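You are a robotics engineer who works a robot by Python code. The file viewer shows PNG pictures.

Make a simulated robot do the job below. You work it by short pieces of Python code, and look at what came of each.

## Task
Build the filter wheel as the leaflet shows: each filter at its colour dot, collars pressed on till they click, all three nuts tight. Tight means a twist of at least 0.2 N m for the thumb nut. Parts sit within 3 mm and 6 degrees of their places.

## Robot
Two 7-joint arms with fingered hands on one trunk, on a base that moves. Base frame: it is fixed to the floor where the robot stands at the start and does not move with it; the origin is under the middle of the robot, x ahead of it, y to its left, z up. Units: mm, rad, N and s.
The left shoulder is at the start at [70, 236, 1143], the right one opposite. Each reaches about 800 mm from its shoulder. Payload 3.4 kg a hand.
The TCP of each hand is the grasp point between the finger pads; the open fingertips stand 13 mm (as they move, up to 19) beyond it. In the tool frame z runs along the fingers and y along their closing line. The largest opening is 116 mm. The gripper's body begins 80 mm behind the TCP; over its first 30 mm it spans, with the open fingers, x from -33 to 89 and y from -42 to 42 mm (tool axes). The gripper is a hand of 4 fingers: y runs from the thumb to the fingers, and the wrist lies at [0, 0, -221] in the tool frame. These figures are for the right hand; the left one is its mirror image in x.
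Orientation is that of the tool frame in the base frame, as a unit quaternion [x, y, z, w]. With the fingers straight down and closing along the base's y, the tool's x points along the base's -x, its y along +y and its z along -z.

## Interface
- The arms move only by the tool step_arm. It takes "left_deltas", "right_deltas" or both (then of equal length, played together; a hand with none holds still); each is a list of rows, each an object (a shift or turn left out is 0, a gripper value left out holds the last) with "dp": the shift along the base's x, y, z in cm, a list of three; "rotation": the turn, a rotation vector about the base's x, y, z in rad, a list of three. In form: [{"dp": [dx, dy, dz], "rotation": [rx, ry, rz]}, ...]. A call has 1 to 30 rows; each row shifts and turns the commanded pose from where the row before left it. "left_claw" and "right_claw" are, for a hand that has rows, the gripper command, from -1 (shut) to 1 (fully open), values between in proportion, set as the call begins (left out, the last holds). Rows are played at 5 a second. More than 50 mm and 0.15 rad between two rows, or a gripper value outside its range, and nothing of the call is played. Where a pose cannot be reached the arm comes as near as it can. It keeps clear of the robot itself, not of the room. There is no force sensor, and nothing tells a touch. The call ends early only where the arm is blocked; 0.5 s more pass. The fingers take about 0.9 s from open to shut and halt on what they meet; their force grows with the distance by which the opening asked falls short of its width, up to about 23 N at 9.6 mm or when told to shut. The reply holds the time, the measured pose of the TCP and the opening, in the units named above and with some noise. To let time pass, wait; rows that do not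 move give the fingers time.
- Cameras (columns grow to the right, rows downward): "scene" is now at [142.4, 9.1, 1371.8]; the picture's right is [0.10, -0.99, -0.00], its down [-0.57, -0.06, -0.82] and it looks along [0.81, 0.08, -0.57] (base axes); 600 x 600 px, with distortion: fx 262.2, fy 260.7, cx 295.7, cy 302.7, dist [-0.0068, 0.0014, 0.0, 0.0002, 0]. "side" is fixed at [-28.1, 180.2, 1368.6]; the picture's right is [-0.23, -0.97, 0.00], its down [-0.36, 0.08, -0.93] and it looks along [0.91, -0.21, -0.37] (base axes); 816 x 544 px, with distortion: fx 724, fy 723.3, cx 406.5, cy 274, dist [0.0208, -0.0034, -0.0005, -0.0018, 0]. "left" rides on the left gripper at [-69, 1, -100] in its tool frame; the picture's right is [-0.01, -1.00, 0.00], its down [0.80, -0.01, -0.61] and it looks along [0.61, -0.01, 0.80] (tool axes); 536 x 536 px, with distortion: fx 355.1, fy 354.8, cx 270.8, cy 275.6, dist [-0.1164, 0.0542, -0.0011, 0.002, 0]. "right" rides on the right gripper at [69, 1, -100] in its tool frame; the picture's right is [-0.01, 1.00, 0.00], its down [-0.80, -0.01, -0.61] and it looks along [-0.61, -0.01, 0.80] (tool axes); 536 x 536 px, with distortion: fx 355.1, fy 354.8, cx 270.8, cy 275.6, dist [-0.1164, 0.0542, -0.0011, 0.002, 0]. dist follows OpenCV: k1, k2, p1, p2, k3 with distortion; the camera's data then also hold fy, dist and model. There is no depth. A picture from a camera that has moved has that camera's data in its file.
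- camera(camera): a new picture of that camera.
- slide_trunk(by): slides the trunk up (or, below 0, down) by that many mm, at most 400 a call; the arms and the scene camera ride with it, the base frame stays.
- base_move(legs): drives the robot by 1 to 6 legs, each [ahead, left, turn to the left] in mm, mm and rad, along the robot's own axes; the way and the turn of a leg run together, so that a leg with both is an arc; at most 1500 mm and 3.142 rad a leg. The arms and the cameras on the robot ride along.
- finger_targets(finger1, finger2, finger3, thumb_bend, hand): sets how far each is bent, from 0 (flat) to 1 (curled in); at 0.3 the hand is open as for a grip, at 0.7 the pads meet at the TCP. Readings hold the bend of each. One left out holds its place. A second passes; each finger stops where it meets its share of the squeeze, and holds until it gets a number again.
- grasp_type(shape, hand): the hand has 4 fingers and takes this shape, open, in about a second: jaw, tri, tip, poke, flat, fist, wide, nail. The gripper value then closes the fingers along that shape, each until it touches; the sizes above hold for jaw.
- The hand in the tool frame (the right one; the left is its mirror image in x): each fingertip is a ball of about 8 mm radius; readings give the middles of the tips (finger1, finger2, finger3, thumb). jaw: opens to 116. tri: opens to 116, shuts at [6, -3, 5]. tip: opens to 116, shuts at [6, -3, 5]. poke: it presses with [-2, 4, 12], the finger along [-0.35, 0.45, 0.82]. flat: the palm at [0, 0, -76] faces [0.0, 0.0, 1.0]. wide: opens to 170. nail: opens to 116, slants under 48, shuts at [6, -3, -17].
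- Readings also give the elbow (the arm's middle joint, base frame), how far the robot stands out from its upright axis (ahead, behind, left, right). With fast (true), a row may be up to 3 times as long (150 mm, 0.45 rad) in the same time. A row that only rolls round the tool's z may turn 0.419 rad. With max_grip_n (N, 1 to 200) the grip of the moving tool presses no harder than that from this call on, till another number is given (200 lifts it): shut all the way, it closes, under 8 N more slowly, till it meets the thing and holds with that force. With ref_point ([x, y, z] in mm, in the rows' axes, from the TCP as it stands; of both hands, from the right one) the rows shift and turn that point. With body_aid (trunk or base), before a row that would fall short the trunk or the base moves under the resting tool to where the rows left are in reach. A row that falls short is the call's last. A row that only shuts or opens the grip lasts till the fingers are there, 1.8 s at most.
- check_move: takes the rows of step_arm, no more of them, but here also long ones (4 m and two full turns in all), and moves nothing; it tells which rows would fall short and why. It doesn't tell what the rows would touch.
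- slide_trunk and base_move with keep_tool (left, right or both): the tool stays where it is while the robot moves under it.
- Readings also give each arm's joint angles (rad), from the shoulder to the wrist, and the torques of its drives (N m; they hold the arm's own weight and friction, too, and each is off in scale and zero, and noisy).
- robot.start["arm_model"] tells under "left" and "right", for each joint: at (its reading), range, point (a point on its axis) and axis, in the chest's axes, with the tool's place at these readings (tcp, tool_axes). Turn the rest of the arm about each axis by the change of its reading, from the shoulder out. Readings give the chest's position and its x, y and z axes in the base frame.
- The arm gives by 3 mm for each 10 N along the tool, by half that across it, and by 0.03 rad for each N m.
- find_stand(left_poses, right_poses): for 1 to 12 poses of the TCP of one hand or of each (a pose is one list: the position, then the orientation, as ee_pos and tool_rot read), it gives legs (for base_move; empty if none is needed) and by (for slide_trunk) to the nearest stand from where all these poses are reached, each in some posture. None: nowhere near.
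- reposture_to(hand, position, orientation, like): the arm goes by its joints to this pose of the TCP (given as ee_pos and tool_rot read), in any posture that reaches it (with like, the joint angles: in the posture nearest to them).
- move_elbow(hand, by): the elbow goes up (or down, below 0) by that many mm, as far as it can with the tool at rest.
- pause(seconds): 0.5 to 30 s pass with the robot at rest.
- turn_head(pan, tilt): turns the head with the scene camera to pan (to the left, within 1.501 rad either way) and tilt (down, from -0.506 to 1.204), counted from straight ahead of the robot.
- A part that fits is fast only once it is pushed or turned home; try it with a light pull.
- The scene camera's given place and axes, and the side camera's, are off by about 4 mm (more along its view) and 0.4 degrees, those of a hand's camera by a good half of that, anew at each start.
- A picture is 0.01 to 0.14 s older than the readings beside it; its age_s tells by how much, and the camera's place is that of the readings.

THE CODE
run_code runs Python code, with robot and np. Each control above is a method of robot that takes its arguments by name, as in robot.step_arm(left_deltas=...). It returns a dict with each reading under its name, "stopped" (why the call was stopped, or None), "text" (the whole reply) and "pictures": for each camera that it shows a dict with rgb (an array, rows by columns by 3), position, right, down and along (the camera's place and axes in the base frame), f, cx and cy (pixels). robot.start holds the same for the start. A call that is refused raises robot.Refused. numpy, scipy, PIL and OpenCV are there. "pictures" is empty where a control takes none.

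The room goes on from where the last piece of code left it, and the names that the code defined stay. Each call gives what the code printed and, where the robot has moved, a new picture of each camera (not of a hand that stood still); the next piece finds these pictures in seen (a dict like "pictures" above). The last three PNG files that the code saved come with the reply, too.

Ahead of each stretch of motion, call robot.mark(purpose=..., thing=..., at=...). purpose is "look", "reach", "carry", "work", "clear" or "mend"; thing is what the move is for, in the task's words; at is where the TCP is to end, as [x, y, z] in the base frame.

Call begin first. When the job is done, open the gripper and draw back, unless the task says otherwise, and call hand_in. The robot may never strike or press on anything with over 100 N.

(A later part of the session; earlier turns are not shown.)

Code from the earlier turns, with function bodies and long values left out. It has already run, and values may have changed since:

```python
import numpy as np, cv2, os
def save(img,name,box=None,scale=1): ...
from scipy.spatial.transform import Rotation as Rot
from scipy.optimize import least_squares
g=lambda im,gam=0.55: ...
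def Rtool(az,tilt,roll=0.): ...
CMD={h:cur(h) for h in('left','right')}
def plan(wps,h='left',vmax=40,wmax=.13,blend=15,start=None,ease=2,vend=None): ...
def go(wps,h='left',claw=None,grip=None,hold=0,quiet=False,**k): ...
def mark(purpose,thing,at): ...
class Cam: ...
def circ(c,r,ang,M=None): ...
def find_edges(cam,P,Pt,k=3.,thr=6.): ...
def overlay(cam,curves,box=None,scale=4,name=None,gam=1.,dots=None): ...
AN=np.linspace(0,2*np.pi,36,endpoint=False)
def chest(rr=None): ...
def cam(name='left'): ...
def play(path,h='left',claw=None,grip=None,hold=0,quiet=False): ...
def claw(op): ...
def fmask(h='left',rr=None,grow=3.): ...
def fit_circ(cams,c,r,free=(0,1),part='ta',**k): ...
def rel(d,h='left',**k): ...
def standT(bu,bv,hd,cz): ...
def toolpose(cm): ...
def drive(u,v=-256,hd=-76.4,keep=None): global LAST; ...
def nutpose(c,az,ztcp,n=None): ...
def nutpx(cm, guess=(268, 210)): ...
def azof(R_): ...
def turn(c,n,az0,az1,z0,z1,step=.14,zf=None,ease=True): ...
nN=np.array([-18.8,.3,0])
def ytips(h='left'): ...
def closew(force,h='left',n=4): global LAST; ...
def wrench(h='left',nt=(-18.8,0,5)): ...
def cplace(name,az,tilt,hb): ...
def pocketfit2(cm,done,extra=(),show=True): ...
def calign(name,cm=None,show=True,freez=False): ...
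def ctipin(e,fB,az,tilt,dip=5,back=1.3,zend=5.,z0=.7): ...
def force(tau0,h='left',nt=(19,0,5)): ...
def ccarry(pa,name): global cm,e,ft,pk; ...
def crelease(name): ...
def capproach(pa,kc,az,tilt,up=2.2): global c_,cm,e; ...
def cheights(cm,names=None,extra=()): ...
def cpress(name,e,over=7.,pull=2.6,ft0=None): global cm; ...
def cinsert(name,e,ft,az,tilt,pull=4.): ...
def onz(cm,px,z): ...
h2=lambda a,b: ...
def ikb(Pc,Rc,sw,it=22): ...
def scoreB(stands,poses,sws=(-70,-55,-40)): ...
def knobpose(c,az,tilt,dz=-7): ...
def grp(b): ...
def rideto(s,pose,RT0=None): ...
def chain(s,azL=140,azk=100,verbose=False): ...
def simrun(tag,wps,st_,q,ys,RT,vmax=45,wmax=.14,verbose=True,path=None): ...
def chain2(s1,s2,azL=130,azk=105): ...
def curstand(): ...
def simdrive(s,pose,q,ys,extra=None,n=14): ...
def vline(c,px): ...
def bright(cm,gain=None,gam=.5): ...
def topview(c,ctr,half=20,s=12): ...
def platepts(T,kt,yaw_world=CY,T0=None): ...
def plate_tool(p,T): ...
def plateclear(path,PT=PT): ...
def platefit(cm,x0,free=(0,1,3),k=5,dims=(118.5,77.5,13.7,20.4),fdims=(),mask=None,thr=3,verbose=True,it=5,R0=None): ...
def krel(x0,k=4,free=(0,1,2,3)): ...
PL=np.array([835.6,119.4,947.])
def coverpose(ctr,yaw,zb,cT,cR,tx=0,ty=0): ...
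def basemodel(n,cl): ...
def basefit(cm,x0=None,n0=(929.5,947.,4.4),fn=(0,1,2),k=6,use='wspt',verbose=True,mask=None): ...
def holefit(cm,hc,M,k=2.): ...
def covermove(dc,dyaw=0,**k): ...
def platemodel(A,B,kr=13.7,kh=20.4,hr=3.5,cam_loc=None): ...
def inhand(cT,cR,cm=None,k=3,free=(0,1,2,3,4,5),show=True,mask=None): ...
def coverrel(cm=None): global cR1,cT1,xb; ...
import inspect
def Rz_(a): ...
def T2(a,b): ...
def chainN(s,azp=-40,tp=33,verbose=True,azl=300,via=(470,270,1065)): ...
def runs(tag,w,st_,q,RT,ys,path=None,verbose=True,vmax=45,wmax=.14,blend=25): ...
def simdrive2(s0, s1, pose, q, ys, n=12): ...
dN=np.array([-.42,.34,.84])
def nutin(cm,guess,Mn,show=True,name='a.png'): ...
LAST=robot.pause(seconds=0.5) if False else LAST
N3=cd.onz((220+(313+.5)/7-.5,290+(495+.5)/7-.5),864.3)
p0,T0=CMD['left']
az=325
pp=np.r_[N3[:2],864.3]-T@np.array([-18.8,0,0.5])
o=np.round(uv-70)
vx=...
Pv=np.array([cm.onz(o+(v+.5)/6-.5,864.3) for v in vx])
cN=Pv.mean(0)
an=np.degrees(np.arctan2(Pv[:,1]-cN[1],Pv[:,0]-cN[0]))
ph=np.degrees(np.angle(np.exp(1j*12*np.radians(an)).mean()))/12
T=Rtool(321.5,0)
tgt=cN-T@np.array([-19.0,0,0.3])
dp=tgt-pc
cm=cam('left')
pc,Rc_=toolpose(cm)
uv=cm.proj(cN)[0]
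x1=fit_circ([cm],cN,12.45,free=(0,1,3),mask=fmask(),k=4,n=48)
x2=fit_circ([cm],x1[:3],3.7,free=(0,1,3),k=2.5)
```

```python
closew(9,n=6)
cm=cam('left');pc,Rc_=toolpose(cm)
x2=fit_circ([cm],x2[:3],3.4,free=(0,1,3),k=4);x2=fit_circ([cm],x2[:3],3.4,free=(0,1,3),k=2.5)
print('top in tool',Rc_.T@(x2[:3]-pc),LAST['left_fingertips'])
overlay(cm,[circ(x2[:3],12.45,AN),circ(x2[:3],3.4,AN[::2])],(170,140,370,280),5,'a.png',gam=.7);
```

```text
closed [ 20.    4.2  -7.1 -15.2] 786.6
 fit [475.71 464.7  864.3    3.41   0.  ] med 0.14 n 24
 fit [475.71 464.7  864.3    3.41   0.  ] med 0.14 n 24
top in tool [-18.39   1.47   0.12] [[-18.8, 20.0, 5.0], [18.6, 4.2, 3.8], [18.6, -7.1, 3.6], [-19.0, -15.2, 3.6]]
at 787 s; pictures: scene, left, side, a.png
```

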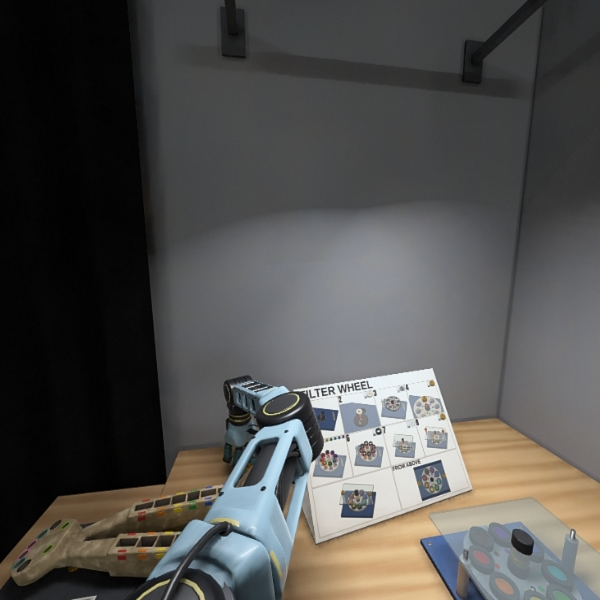

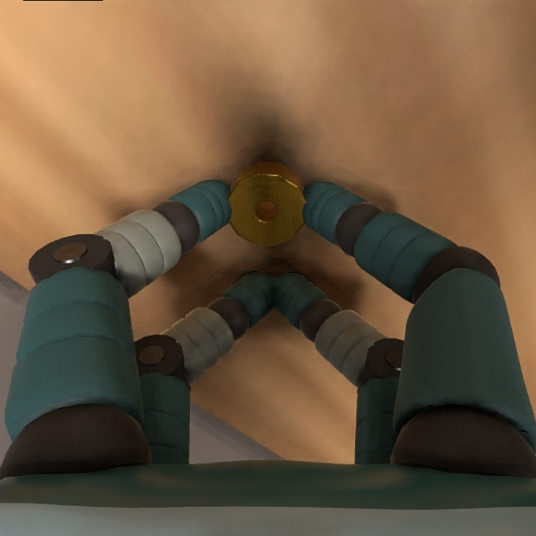

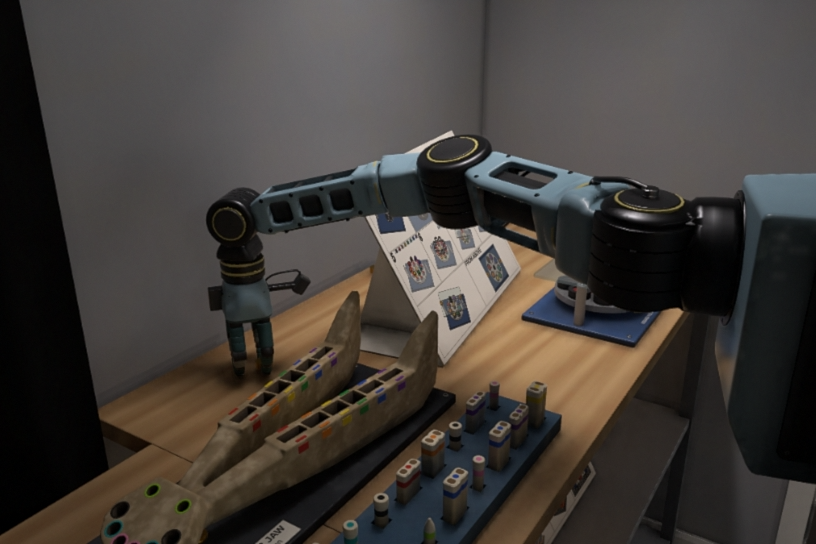

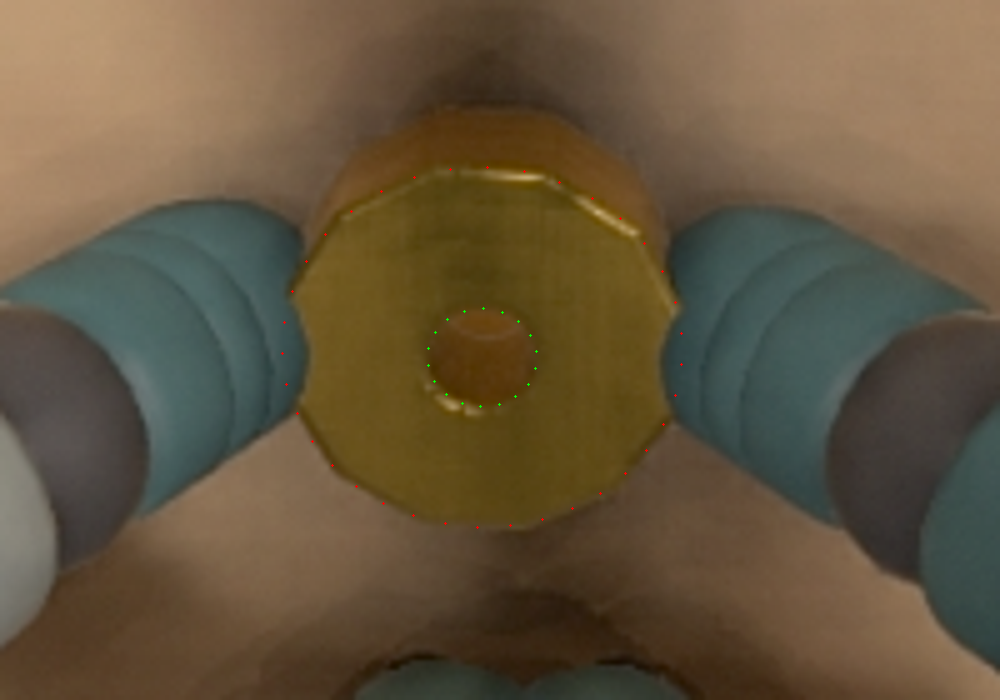

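```python
ysn=[20,6,6,17];p0,T0=CMD['left'];q0=np.array(LAST['left_joint angles'])
for SB in [(450,-370,-106,1142),(470,-376,-108,1142),(430,-376,-107,1142)]:
    w=[(p0+[0,0,25],T0),(np.array([455,450,1000.]),T0),(np.array([455,380,1050.]),T0),(np.array([462,315,1052.]),T0)]
    pa,q=runs('lift',w,CMD['left'],q0,chest(),ysn,vmax=36)
    pe=simdrive2(curstand(),SB,pa[-1],q,ysn);RT=standT(*SB)
    pl=nutpose(PL,345,975,nN)
    pa2,q=runs('post',[(pl[0]+[-10,0,35],Rtool(338,0)),pl],pe,q,RT,ysn)
    for a0,a1 in ((345,30),(30,360),(360,30)):
        pa3,q=runs('turn',None,None,q,RT,ysn,path=turn(PL,nN,a0,a1,955,955),verbose=False)
```

```text
lift n 12 jm 0.39(q6) e0.1 arm 61 hand 54 [1.96 0.19 1.33 1.84 1.16 1.62 1.69] sw -76 [61, 61, 64, 64, 61, 54, 55, 65, 72, 63, 61, 60]
  leg [ 15.77 -67.59  -0.55] end [ 794.  144. 1052.] -70 [(60, 179), (55, 163), (42, 153), (33, 149), (41, 153), (58, 162), (76, 176), (94, 191), (114, 208), (122, 226), (102, 241), (90, 241)]
post n 10 jm 0.35(q7) e0.1 arm 202 hand 17 [1.73 0.12 1.47 1.94 1.39 1.58 2.66] sw -84 [90, 88, 82, 76, 69, 63, 57, 49, 29, 17]
turn n 42 jm 0.35(q7) e0.0 arm 202 hand 5 [ 2.42  0.12  1.81  1.98  0.81  1.02 -2.54] sw -39 
turn n 44 jm 0.09(q7) e0.0 arm 202 hand 5 [1.71 0.11 1.46 1.96 1.4  1.6  2.91] sw -85 
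turn n 44 jm 0.09(q7) e0.0 arm 202 hand 5 [ 2.41  0.12  1.8   1.98  0.83  1.03 -2.55] sw -39 
lift n 12 jm 0.39(q6) e0.1 arm 61 hand 54 [1.96 0.19 1.33 1.84 1.16 1.62 1.69] sw -76 [61, 61, 64, 64, 61, 54, 55, 65, 72, 63, 61, 60]
  leg [ 37.39 -73.02  -0.58] end [ 832.  126. 1052.] -72 [(60, 179), (53, 161), (40, 150), (31, 148), (45, 154), (64, 167), (83, 182), (104, 199), (126, 219), (103, 240), (91, 241), (91, 241)]
post n 11 jm 0.39(q6) e0.1 arm 202 hand 17 [1.76 0.21 1.46 1.97 1.37 1.56 2.57] sw -83 [91, 89, 84, 78, 72, 66, 60, 55, 47, 28, 17]
turn n 42 jm 0.41(q1) e0.0 arm 202 hand 5 [ 2.55  0.19  1.76  2.02  0.69  0.94 -2.54] sw -31 
turn n 44 jm 0.18(q7) e0.0 arm 202 hand 5 [1.73 0.2  1.45 1.99 1.39 1.58 2.83] sw -84 
turn n 44 jm 0.18(q7) e0.0 arm 202 hand 5 [ 2.54  0.19  1.76  2.02  0.7   0.95 -2.55] sw -32 
lift n 12 jm 0.39(q6) e0.1 arm 61 hand 54 [1.96 0.19 1.33 1.84 1.16 1.62 1.69] sw -76 [61, 61, 64, 64, 61, 54, 55, 65, 72, 63, 61, 60]
  leg [ -3.81 -73.88  -0.56] end [ 783.  132. 1052.] -71 [(60, 179), (55, 164), (44, 154), (37, 151), (44, 155), (63, 166), (81, 180), (100, 196), (120, 214), (122, 233), (103, 241), (92, 241)]
post n 10 jm 0.29(q7) e0.1 arm 202 hand 17 [1.74 0.17 1.48 1.86 1.39 1.58 2.71] sw -84 [92, 89, 83, 76, 69, 63, 56, 49, 29, 17]
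turn n 42 jm 0.29(q7) e0.0 arm 202 hand 5 [ 2.4   0.16  1.81  1.91  0.81  1.04 -2.5 ] sw -39 
turn n 44 jm 0.03(q7) e0.0 arm 202 hand 5 [1.72 0.15 1.47 1.88 1.41 1.6  2.97] sw -85 
turn n 44 jm 0.03(q7) e0.0 arm 202 hand 5 [ 2.39  0.16  1.81  1.91  0.82  1.05 -2.51] sw -40
at 787 s; pictures: none, as the robot has not moved
```

```python
SB=(455,-372,-106.5,1142)
mark('carry','nut for the left post',nutpose(PL,345,953,nN)[0])
pa=[CMD['left']]+[(p0+[0,0,z],T0) for z in (5,13,25)]
pa+=plan([(np.array([455,455,990.]),T0),(np.array([455,385,1050.]),Rtool(330,0)),(np.array([458,308,1053.]),Rtool(335,0))],start=pa[-1],vmax=36,blend=25,ease=1.2)[1:]
print([round(np.linalg.norm(b[0]-a[0])) for a,b in zip(pa[:-1],pa[1:])])
runs('lift',None,None,q0,chest(),ysn,path=pa)
play(pa)
cm=cam('left');print(nutpx(cm),ytips())
pe=simdrive2(curstand(),SB,CMD['left'],np.array(LAST['left_joint angles']),ysn)
overlay(cm,[],(170,140,370,280),5,'a.png',gam=.7);
```

```text
[5, 8, 12, 21, 33, 33, 31, 33, 32, 31, 33, 21]
lift n 13 jm 0.37(q6) e0.1 arm 61 hand 52 [1.93 0.18 1.31 1.87 1.17 1.64 1.89] sw -78 [61, 61, 61, 61, 65, 67, 58, 52, 55, 67, 69, 63, 64]
t=789.7 tcp [ 456.7  309.4 1054.5] err [-1.3  1.4  1.5] [-1.  4.  1.] open 11.5 q [1.95 0.19 1.31 1.86 1.16 1.63 1.9 ] elb [ 656.   81. 1249.] cz 1141.3
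(array([-18.34,   1.59,   0.01]), np.float64(3.4656066026310675)) [ 20.    4.2  -7.1 -15.2]
  leg [ 21.15 -69.52  -0.56] end [ 797.  135. 1053.] -57 [(64, 185), (56, 169), (44, 158), (43, 154), (44, 157), (60, 166), (79, 180), (98, 195), (119, 213), (121, 232), (101, 240), (91, 240)]
at 790 s; pictures: scene, left, side, a.png
```

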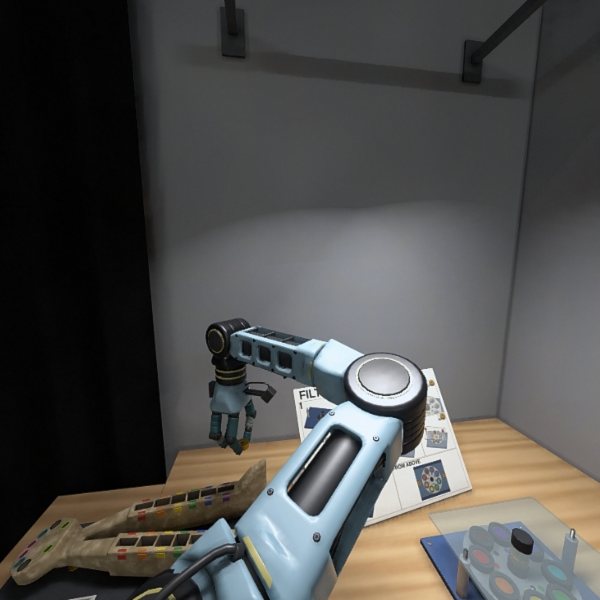

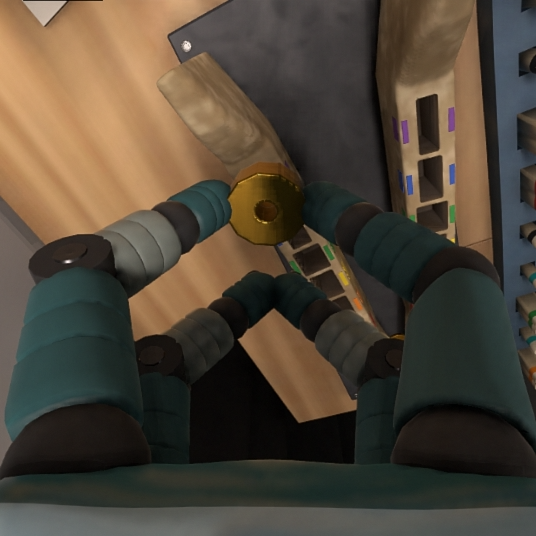

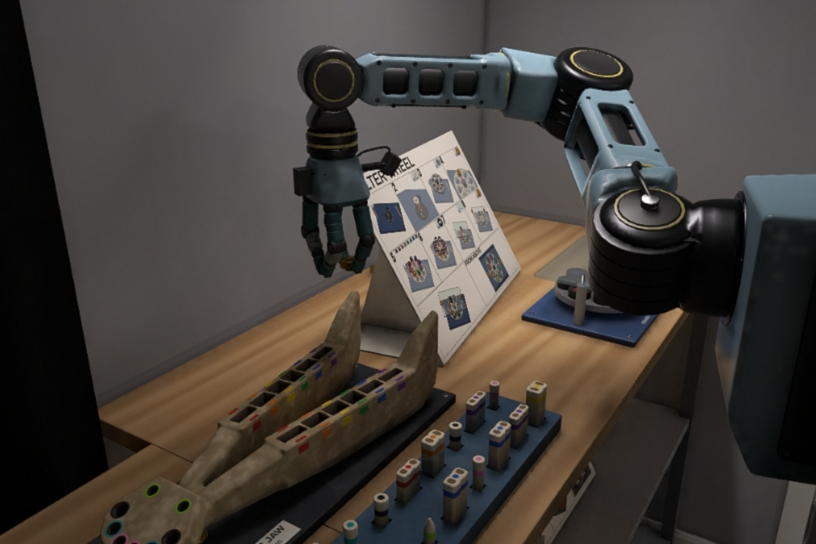

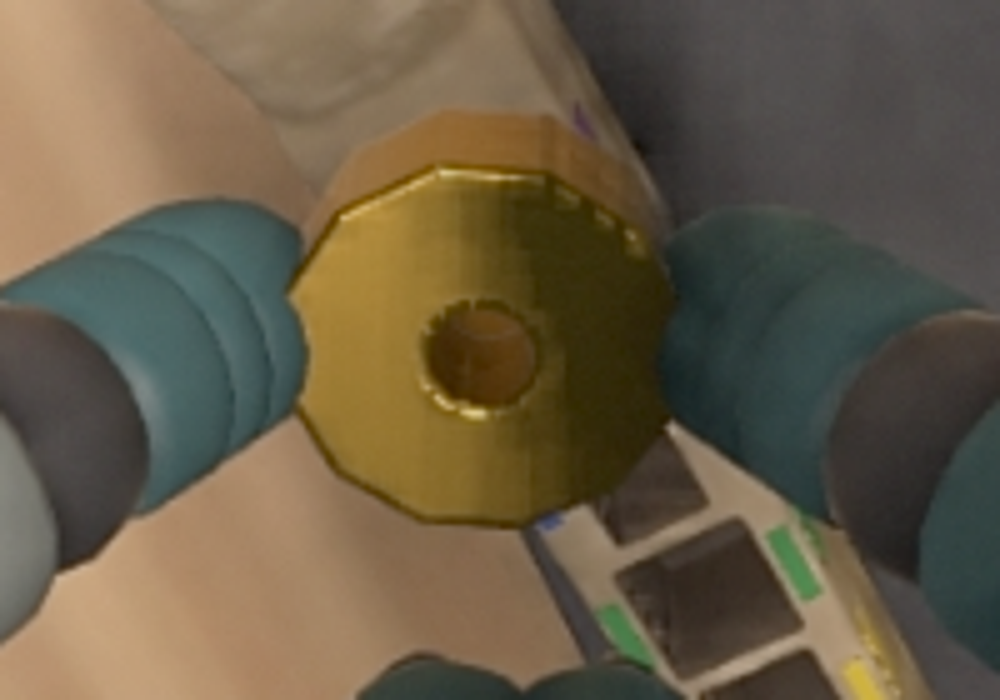

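```python
drive(*SB[:3])
nL=np.array([-18.35,1.55,0.])
pl=nutpose(PL,348,1003,nL)
pa2,q=runs('post',[pl],CMD['left'],np.array(LAST['left_joint angles']),chest(),ysn,vmax=30)
play(pa2,hold=1)
cm=cam('left');pc,Rc_=toolpose(cm);print(nutpx(cm))
tipL=np.r_[PL[:2],948.8];uv=cm.proj(tipL)[0];print(uv)
overlay(cm,[circ(tipL,2.2,AN[::2]),circ(np.r_[PL[:2],931],8,AN),circ(np.r_[PL[:2],936],3.5,AN[::2])],(215,90,325,200),8,'a.png',gam=1);
```

```text
stopped None | clock 792.1 | base uv [ 455.6  -371.57] hd -107.1 | chest z 1143.1 out [388.0, 263.0, 640.0, 557.0]
left tcp [ 798.09  137.02 1054.9 ] x [-0.55  0.84  0.  ] z [ 0.  0. -1.] open 11.6 q [1.951, 0.187, 1.309, 1.869, 1.162, 1.628, 1.897] elbow [ 845. -162. 1244.]
post n 9 jm 0.31(q7) e0.0 arm 230 hand 43 [1.78 0.14 1.4  1.94 1.33 1.62 2.69] sw -84 [93, 90, 83, 75, 67, 59, 52, 45, 43]
t=794.1 tcp [ 816.4  122.7 1003.5] err [-0.9  1.   0.5] [ 6.  2. -2.] open 12.0 q [1.77 0.14 1.4  1.94 1.34 1.63 2.69] elb [ 859. -180. 1200.] cz 1143.1
(array([-18.33,   0.63,  -0.03]), np.float64(3.4173456670409337))
[269.26 154.85]
at 794 s; pictures: scene, right, left, side, a.png
```

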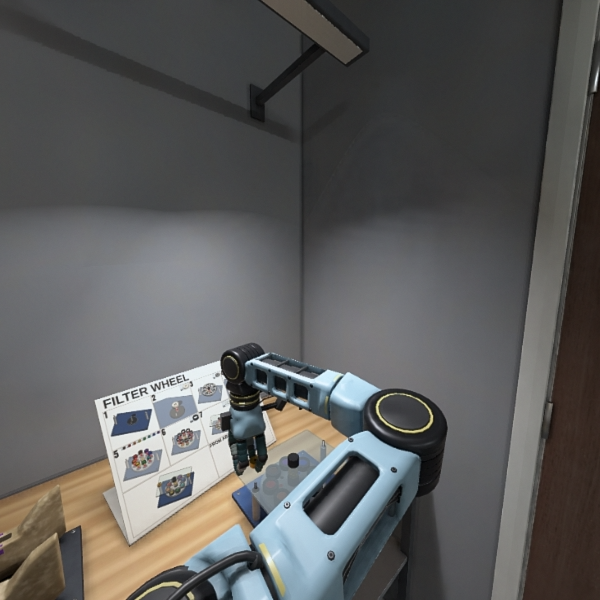

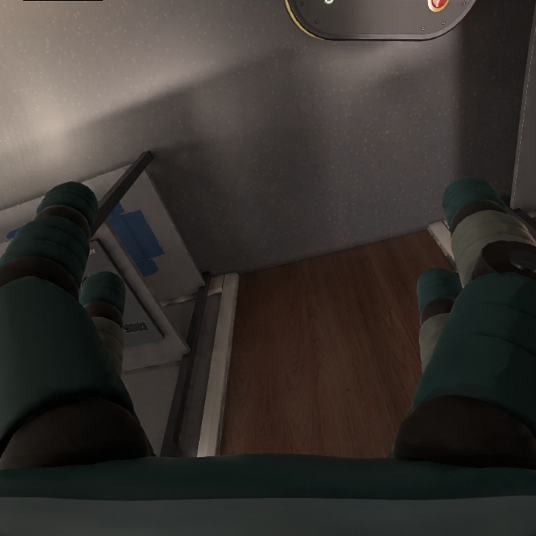

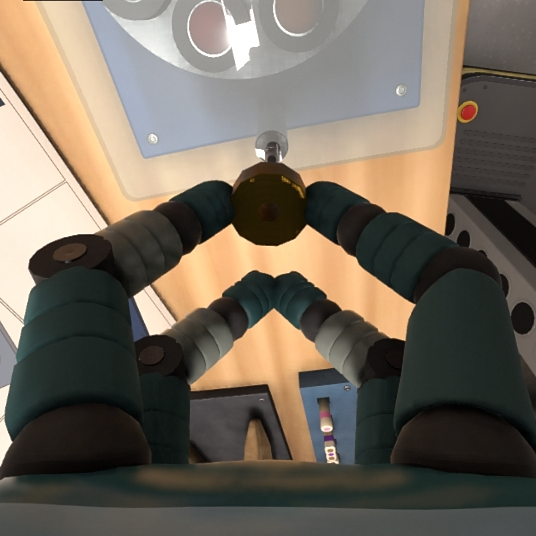

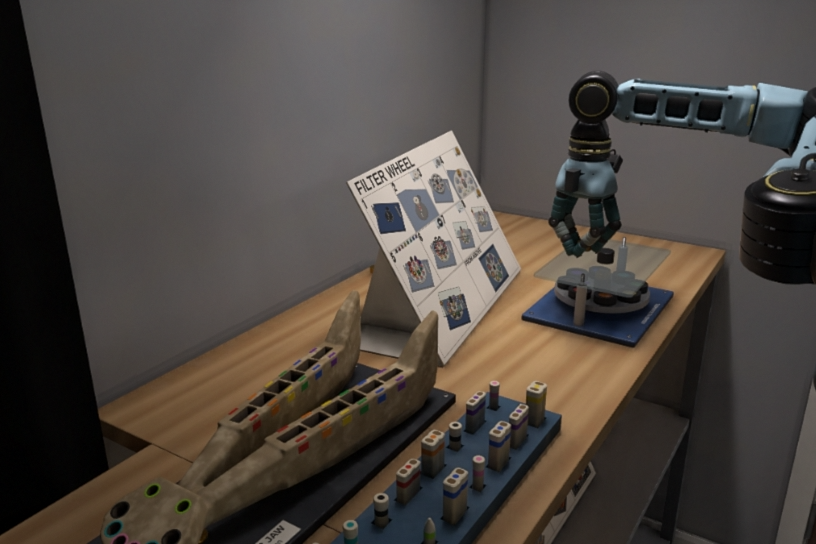

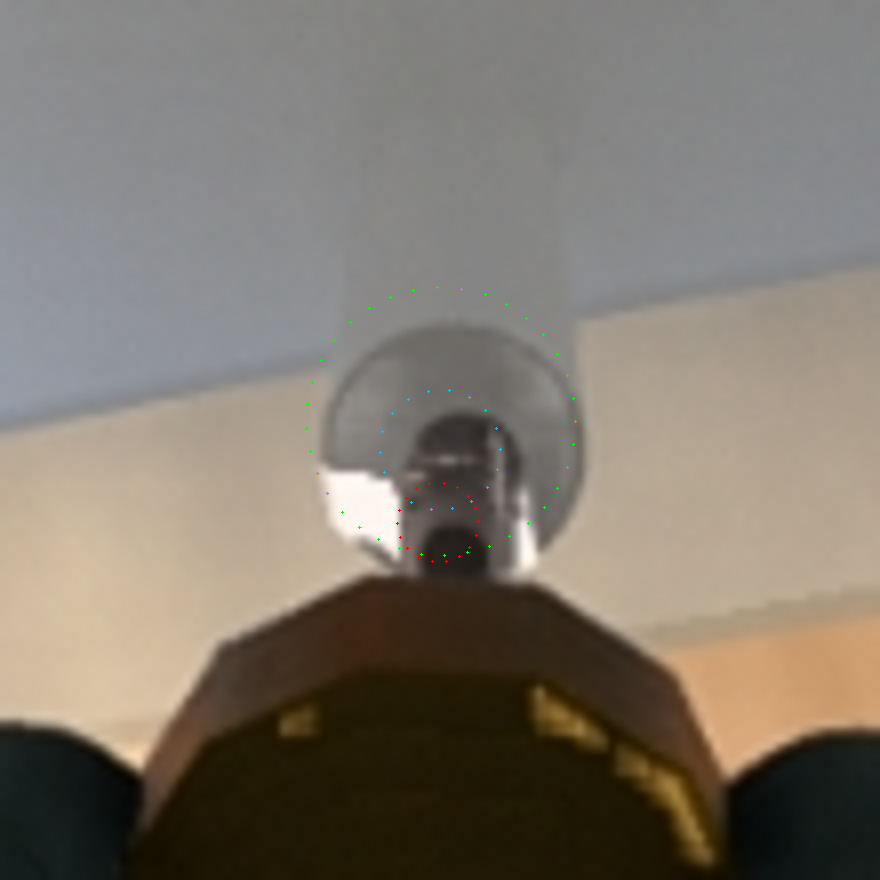

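```python
def nutfit(cm,x0,M0=None,name='b.png',gam=.5,z=None,k=3):
    """x = top centre (tool) xyz, phase, tilt about tool y; M0 = nominal nut axes in tool (z up)"""
    pc,Rc_=toolpose(cm);x=np.array(x0,float);M0=np.diag([-1,1,-1.]) if M0 is None else M0;fm_=fmask(grow=2)
    cb=Cam.__new__(Cam);cb.__dict__.update(cm.__dict__);cb.rgb=g(cm.rgb,gam)
    def mod(x,e=0):
        M=Rc_@Rot.from_rotvec([0,x[4],0]).as_matrix()@M0;c=pc+Rc_@x[:3];an=x[3]+np.arange(13)*np.pi/6;Vx=circ([0,0,0],12.65,an);t=np.array([.25,.5,.75])+e
        P=np.vstack([a+(b-a)*t[:,None] for a,b in zip(Vx[:-1],Vx[1:])]);top=c+P@M.T;bot=c-15*M[:,2]+P@M.T
        return top,bot,circ(c,3.4,AN[::2]+e,M),c,M,P
    for it in range(4):
        top,bot,ho,c,M,P=mod(x);t2,b2_,h2_,_,_,_=mod(x,.01);o=cm.pose()[1];vis=(((P@M.T)/12.4)*((o-bot)/np.linalg.norm(o-bot,axis=1)[:,None])).sum(1)>.1
        obs=[]
        for j,(A,B,sel) in enumerate(((top,t2,np.ones(len(top),bool)),(bot,b2_,vis),(ho,h2_,np.ones(len(ho),bool)))):
            if sel.sum()==0: continue
            e,nn,ok=find_edges(cb,A[sel],B[sel],k if it<2 else 1.8);ok&=fm_(cm,e);obs.append((j,np.where(sel)[0][ok],e[ok],nn[ok]))
        def rs(y):
            xx=x.copy();xx[[0,1,3,4]]=y;m_=mod(xx);return np.concatenate([((cm.proj(m_[j][i])-e)*nn).sum(1) for j,i,e,nn in obs if len(i)]+[[.5*y[3]]])
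        s=least_squares(rs,x[[0,1,3,4]],loss='cauchy',f_scale=.5);x[[0,1,3,4]]=s.x
    top,bot,ho,c,M,P=mod(x);bt=Rc_.T@(c-15*M[:,2]-pc)
    print(' nut top',x[:3].round(2),'phase',np.degrees(x[3]).round(1),'tilt',np.degrees(x[4]).round(1),'bottom',bt.round(2),'med',np.median(np.abs(s.fun)).round(2),[len(o_[1]) for o_ in obs])
    uv=cm.proj(c)[0];overlay(cm,[top,bot[vis],ho],(uv[0]-60,uv[1]-65,uv[0]+60,uv[1]+50),7,name,gam=gam);return x,bt
xn,bt=nutfit(cm,[-18.33,.63,.1,np.radians(12),0])
sh=cm.onz((215+455/8-.44,90+452/8-.44),931);xs=fit_circ([cm],sh,7.9,free=(0,1,3),k=2.5,mask=lambda c,e:e[:,1]<160,n=32)
tp=cm.onz((215+455/8-.44,90+561/8-.44),948.8);print('tip',tp,'shoulder',xs[:3])
print('stud rel nut bottom',(np.r_[xs[:2],948.8]-(pc+Rc_@bt)).round(2))
```

```text
nut top [-18.3    0.68   0.1 ] phase 11.3 tilt 2.7 bottom [-17.61   0.68  15.08] med 0.19 [25, 4, 3]
 fit [833.57 119.09 931.     7.99   0.  ] med 0.15 n 49
tip [833.3 118.9 948.8] shoulder [833.57 119.09 931.  ]
stud rel nut bottom [ -1.1   -0.29 -38.11]
at 794 s; pictures: b.png
```

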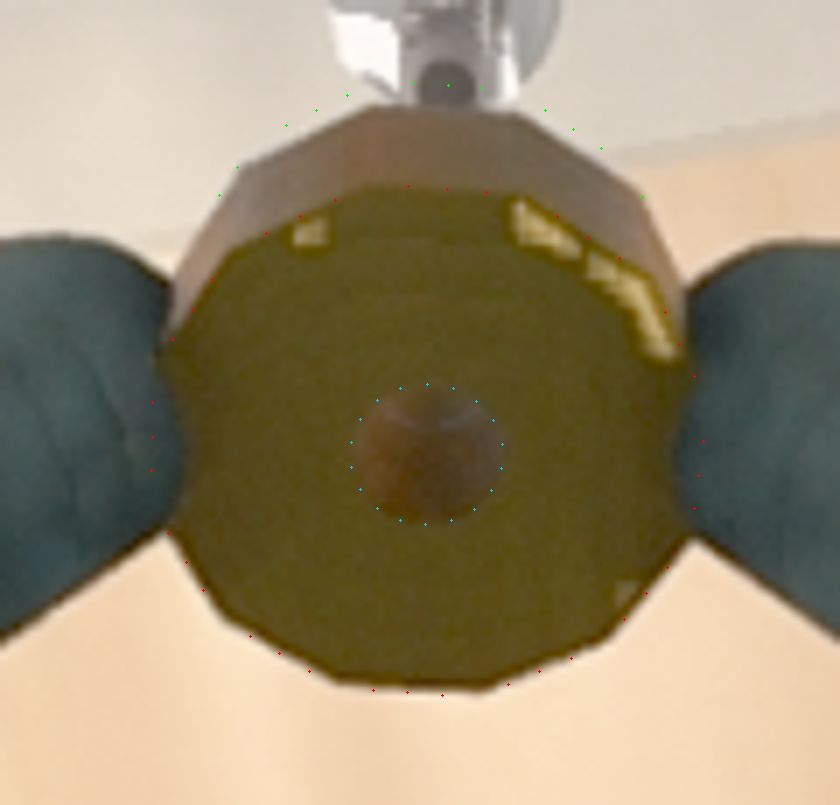

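```python
c3=pc+Rc_@xn[:3]
Is=[]
for nm in ('side','scene'):
    ims=[cam(nm) for i in range(4)];c_=ims[0];c_.rgb=np.mean([i.rgb for i in ims],0).astype('u1');uv=c_.proj(c3)[0]
    Is.append(overlay(c_,[circ(c3,12.4,AN[::3]),circ(c3-[0,0,10],12.4,AN[::3]),circ(c3-[0,0,15],6,AN[::4])],(uv[0]-25,uv[1]-20,uv[0]+25,uv[1]+30),14,gam=.55))
save(np.hstack(Is),'a.png')
```

```text
at 794 s; pictures: a.png
```

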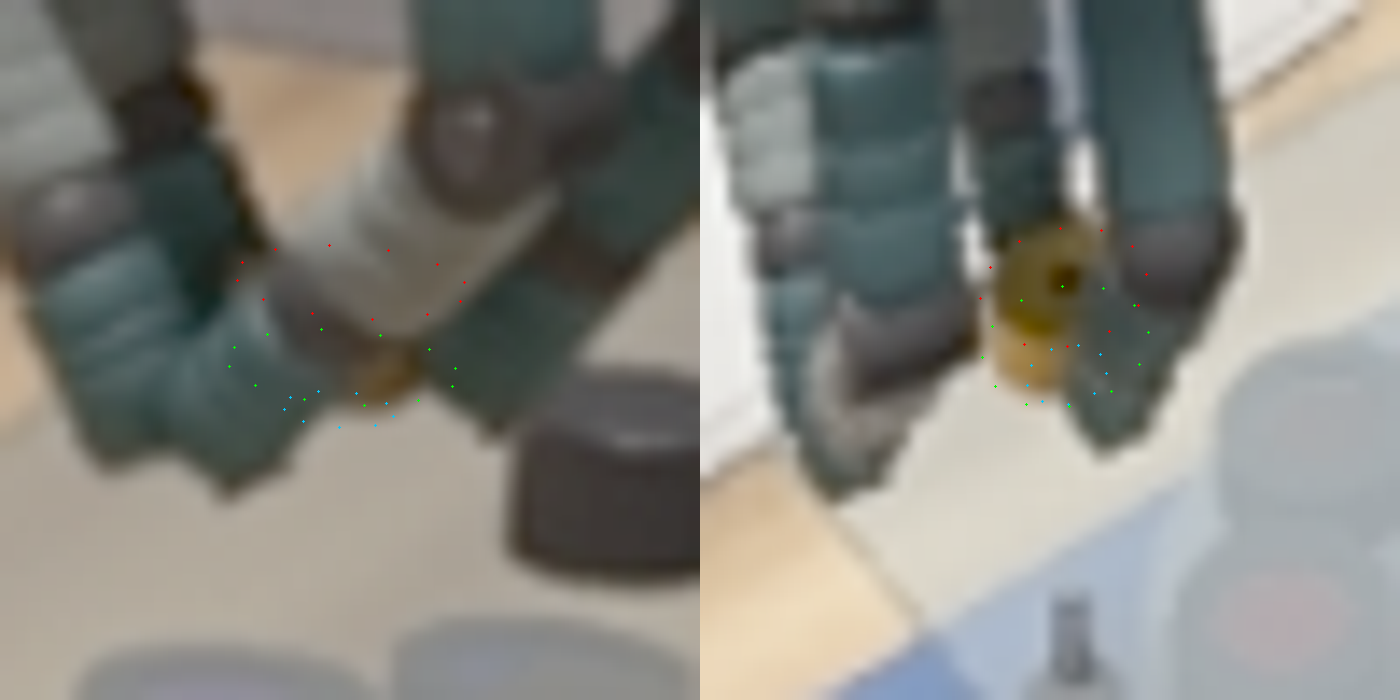

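```python
src=inspect.getsource(nutfit).replace('bot=c-15*M[:,2]+P@M.T','bot=c-HB*M[:,2]+P@M.T')
exec(src);SRC_nutfit=src
for HB in (10,10.5,11):
    xn,bt=nutfit(cm,[-18.33,.63,.1,np.radians(12),0])
HB=10.3;xn,bt=nutfit(cm,[-18.33,.63,.1,np.radians(12),0])
print('stud rel nut bottom',(np.r_[xs[:2],948.8]-(pc+Rc_@bt)).round(2))
```

```text
nut top [-18.34   0.9    0.1 ] phase 12.7 tilt 1.1 bottom [-18.05   0.9   15.1 ] med 0.43 [24, 12, 4]
 nut top [-18.32   0.84   0.1 ] phase 12.6 tilt 1.3 bottom [-17.98   0.84  15.1 ] med 0.41 [25, 12, 4]
 nut top [-18.3    0.77   0.1 ] phase 12.4 tilt 1.6 bottom [-17.87   0.77  15.09] med 0.32 [25, 12, 4]
 nut top [-18.32   0.84   0.1 ] phase 12.7 tilt 1.2 bottom [-18.01   0.84  15.1 ] med 0.43 [25, 12, 5]
stud rel nut bottom [ -1.53  -0.36 -38.1 ]
at 794 s; pictures: b.png
```

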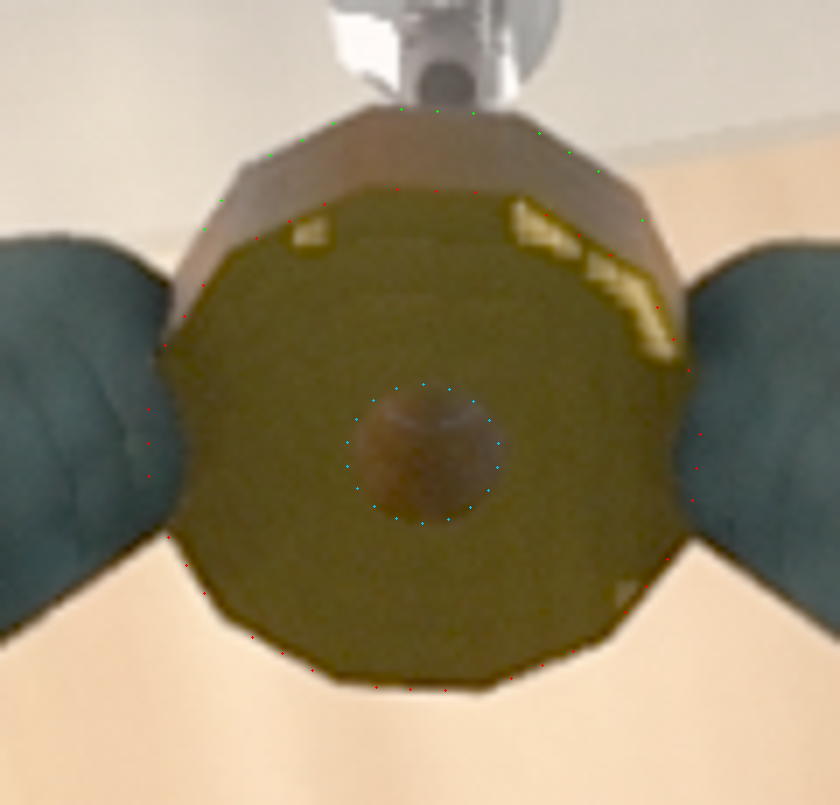

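```python
rel([-1.6,-0.35,-35.5],vmax=14,hold=1)
tau0=np.array(LAST['left_joint torques'])
cm=cam('left');pc,Rc_=toolpose(cm)
def postfit(cm,c,ymax=160,k=3,name='a.png',r=7.99):
    xs=fit_circ([cm],np.r_[c[:2],931],r,free=(0,1),k=k,mask=lambda c_,e:(e[:,1]<ymax)|(np.abs(e[:,0]-268)>44),n=72)
    uv=cm.proj(xs[:3])[0];overlay(cm,[circ(xs[:3],r,AN),circ(np.r_[xs[:2],900],r,AN)],(uv[0]-50,uv[1]-60,uv[0]+50,uv[1]+40),8,name);return xs
xs=postfit(cm,xs)
xn,bt=nutfit(cm,xn)
print('stud rel nut bottom',(np.r_[xs[:2],948.8]-(pc+Rc_@bt)).round(2))
```

```text
t=795.4 tcp [815.9 122.1 966.7] err [ 0.1  0.8 -0.8] [ 6. -0. -2.] open 11.7 q [1.72 0.14 1.49 1.97 1.41 1.56 2.68] elb [ 864. -181. 1184.] cz 1143.1
 fit [834.3  119.67 931.     7.99   0.  ] med 0.1 n 43
 nut top [-18.34   0.88   0.1 ] phase 12.5 tilt 0.2 bottom [-18.28   0.88  15.1 ] med 0.48 [25, 12, 7]
stud rel nut bottom [-0.66  0.1  -2.67]
at 795 s; pictures: scene, left, side, a.png, b.png
```

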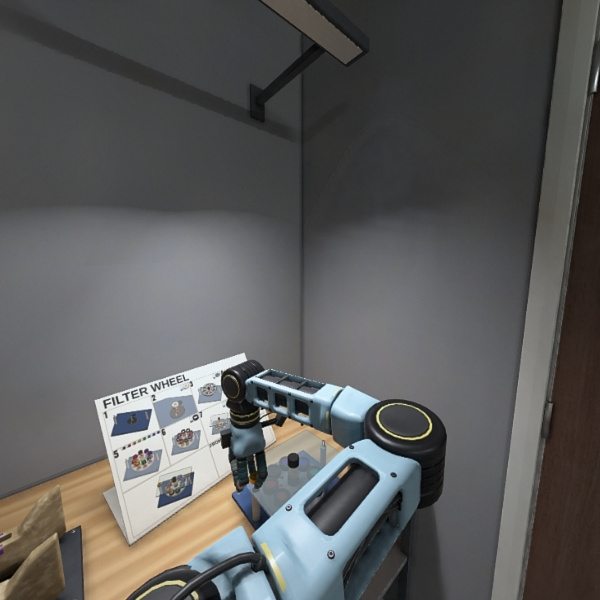

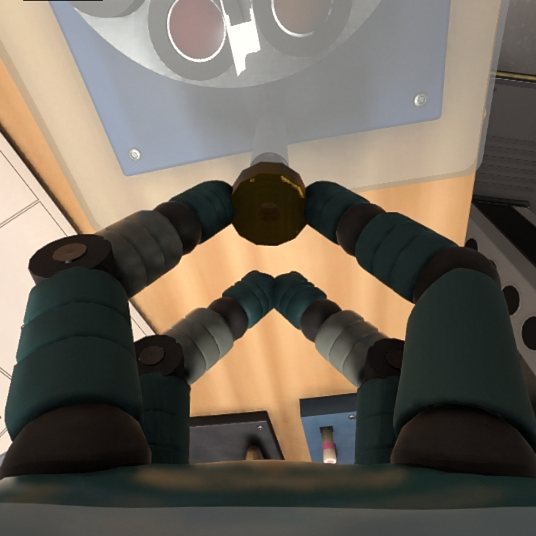

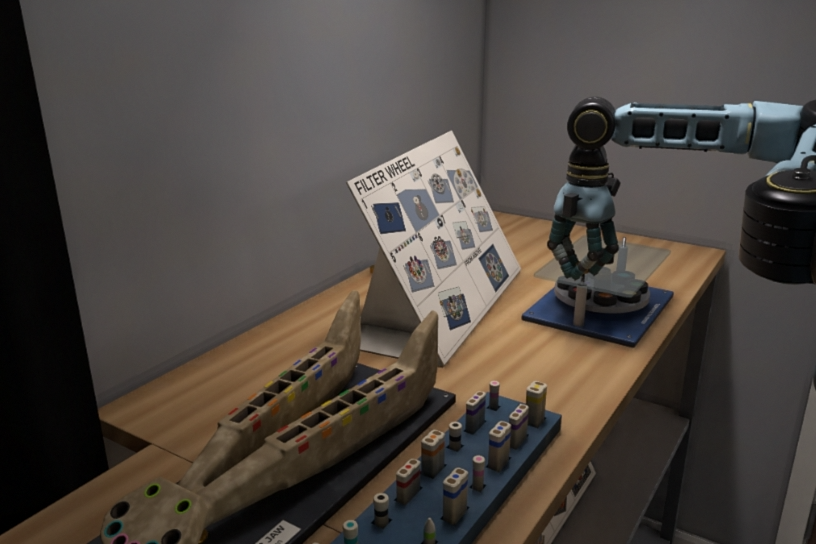

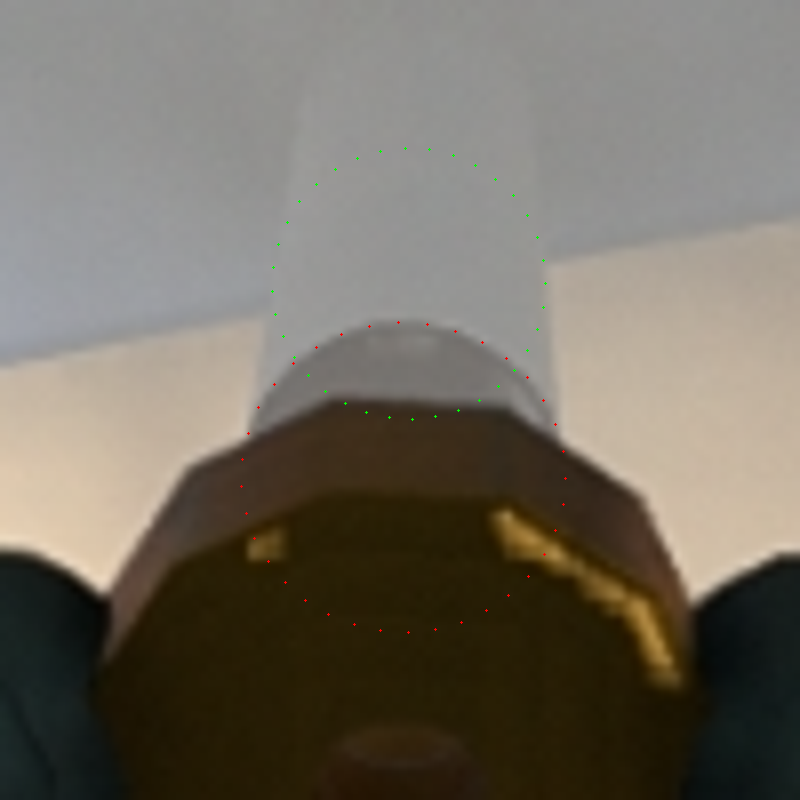

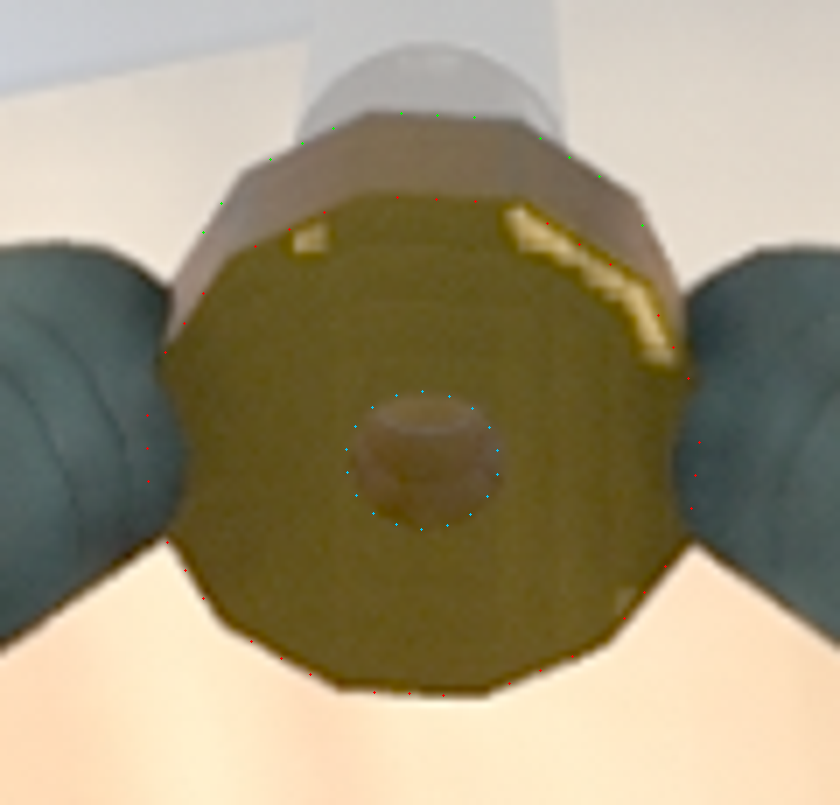

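```python
p0,T0=CMD['left']
play([CMD['left']]+[(p0+[-0.6,0.1,-z],T0) for z in (1.5,3.5,5.5,7.5)],hold=1)
print(force(tau0,nt=(-18.3,0,5)))
cm=cam('left');pc,Rc_=toolpose(cm);xs=postfit(cm,xs);xn,bt=nutfit(cm,xn)
print('stud rel nut bottom',(np.r_[xs[:2],948.8]-(pc+Rc_@bt)).round(2))
```

```text
t=796.4 tcp [815.5 121.1 960.8] err [ 0.4 -0.4  0.8] [ 6. -0. -2.] open 11.6 q [1.72 0.14 1.5  1.98 1.42 1.55 2.67] elb [ 859. -179. 1182.] cz 1143.0
(array([-0.6, -1. , -1.3]), array([ 0.03,  0.08,  0.63,  0.58, -0.12,  0.17,  0.03]))
 fit [833.8  119.37 931.     7.99   0.  ] med 0.06 n 25
 nut top [-18.42   1.16   0.1 ] phase 12.0 tilt 1.0 bottom [-18.15   1.16  15.1 ] med 0.41 [25, 12, 7]
stud rel nut bottom [-0.3   0.65  3.3 ]
at 796 s; pictures: scene, left, side, a.png, b.png
```

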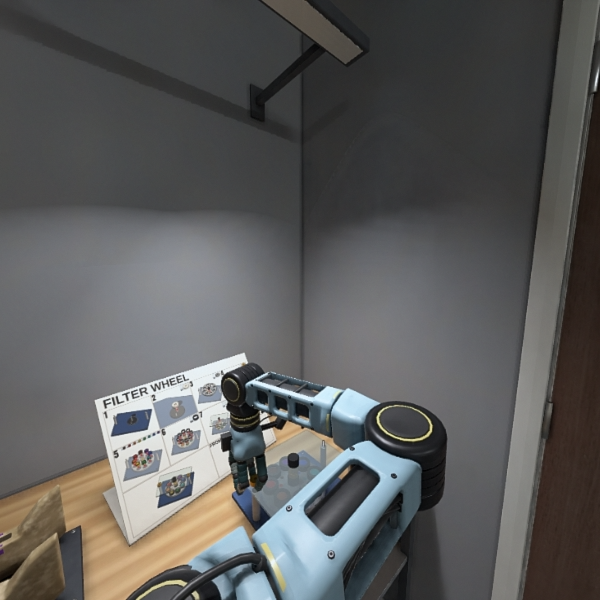

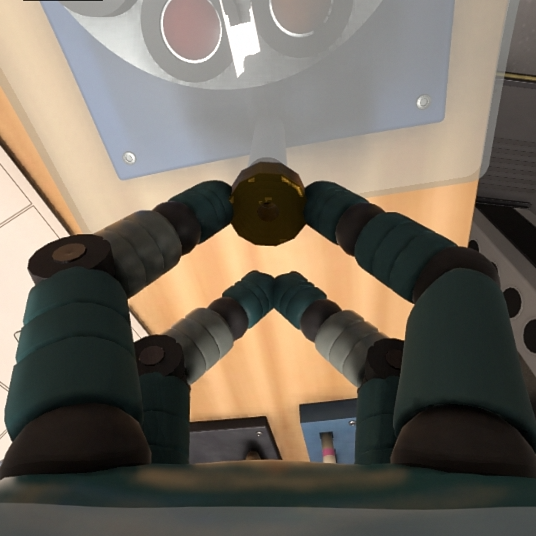

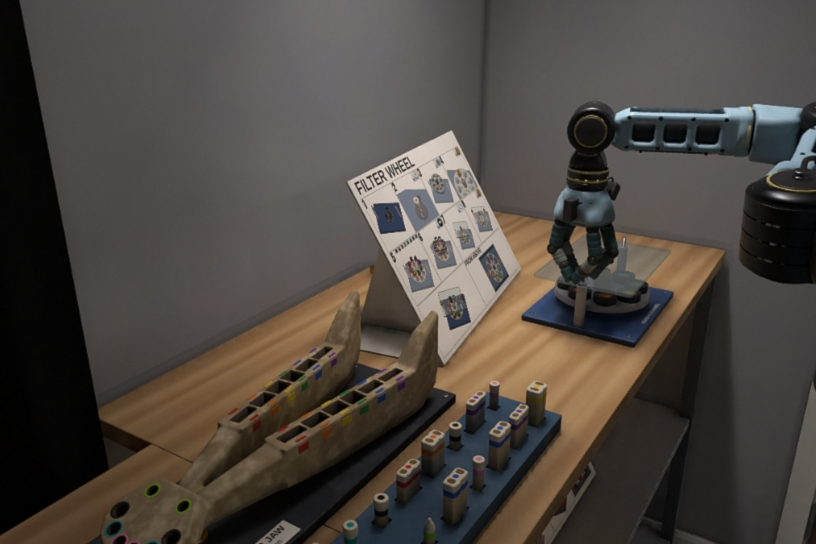

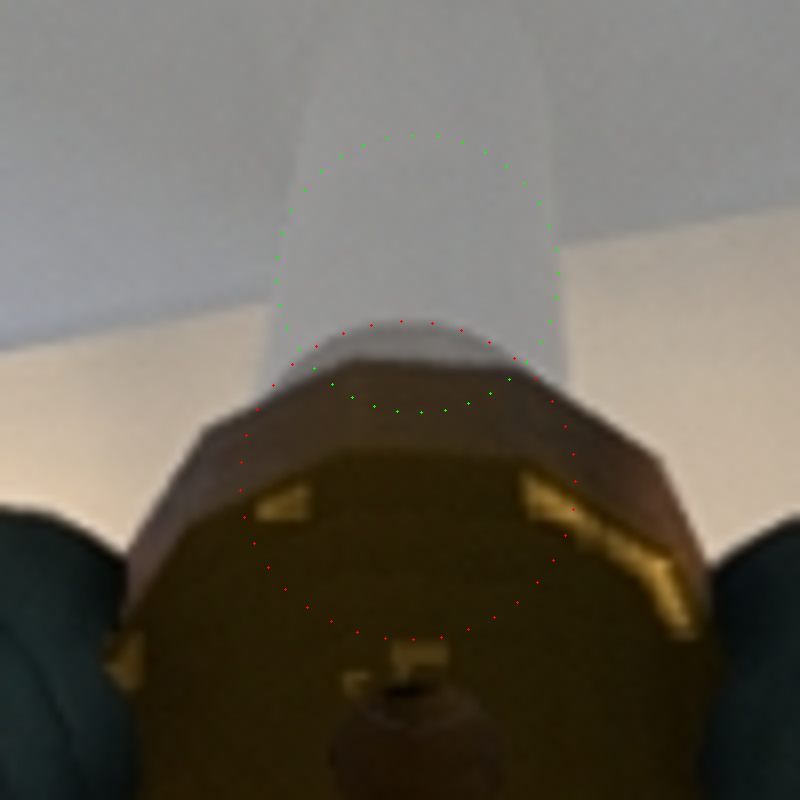

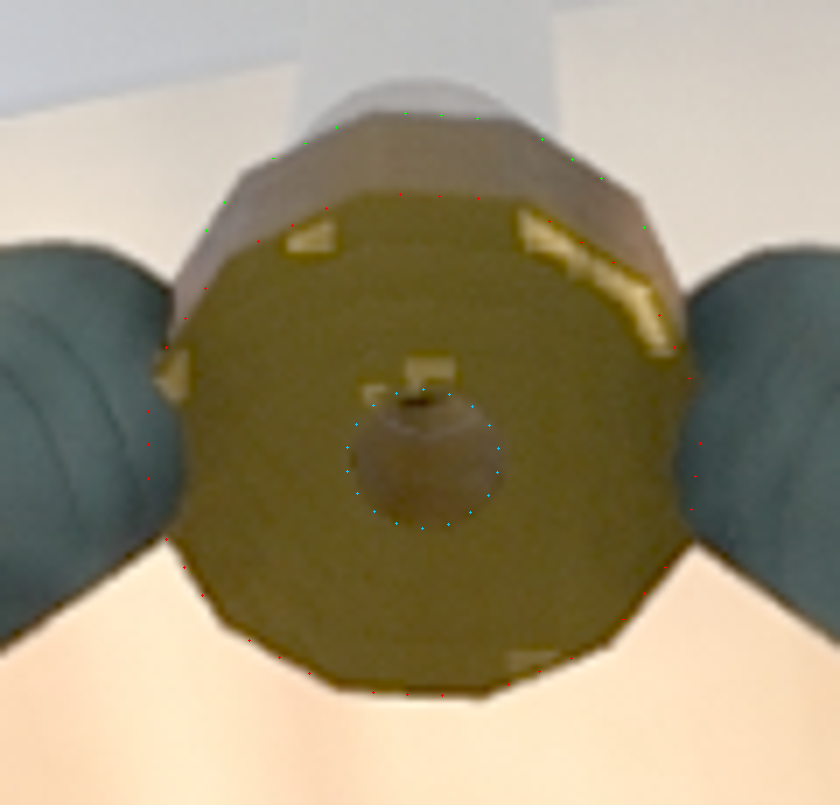

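```python
p0,T0=CMD['left']
play([CMD['left']]+[(p0+[-0.2,0.5,-z],T0) for z in (1.7,3.4,5)],hold=1)
print(force(tau0,nt=(-18.3,0,5)),wrench())
cm=cam('left');pc,Rc_=toolpose(cm);xn,bt=nutfit(cm,xn)
print('nut bottom',(pc+Rc_@bt).round(2))
```

```text
t=797.4 tcp [815.8 122.3 953.5] err [ 0.9  0.4 -1.5] [ 6. -0. -2.] open 11.6 q [1.71 0.14 1.52 1.98 1.44 1.54 2.67] elb [ 865. -178. 1178.] cz 1143.1
(array([-1.7,  0.4, -0.8]), array([ 0.02,  1.34,  0.21,  0.41, -0.34, -0.15, -0.03])) [-1.41  0.68 -0.09]
 nut top [-18.41   0.96   0.1 ] phase 12.3 tilt -0.8 bottom [-18.62   0.96  15.1 ] med 0.37 [25, 13, 18]
nut bottom [836.01 119.46 939.77]
at 797 s; pictures: scene, left, side, b.png
```

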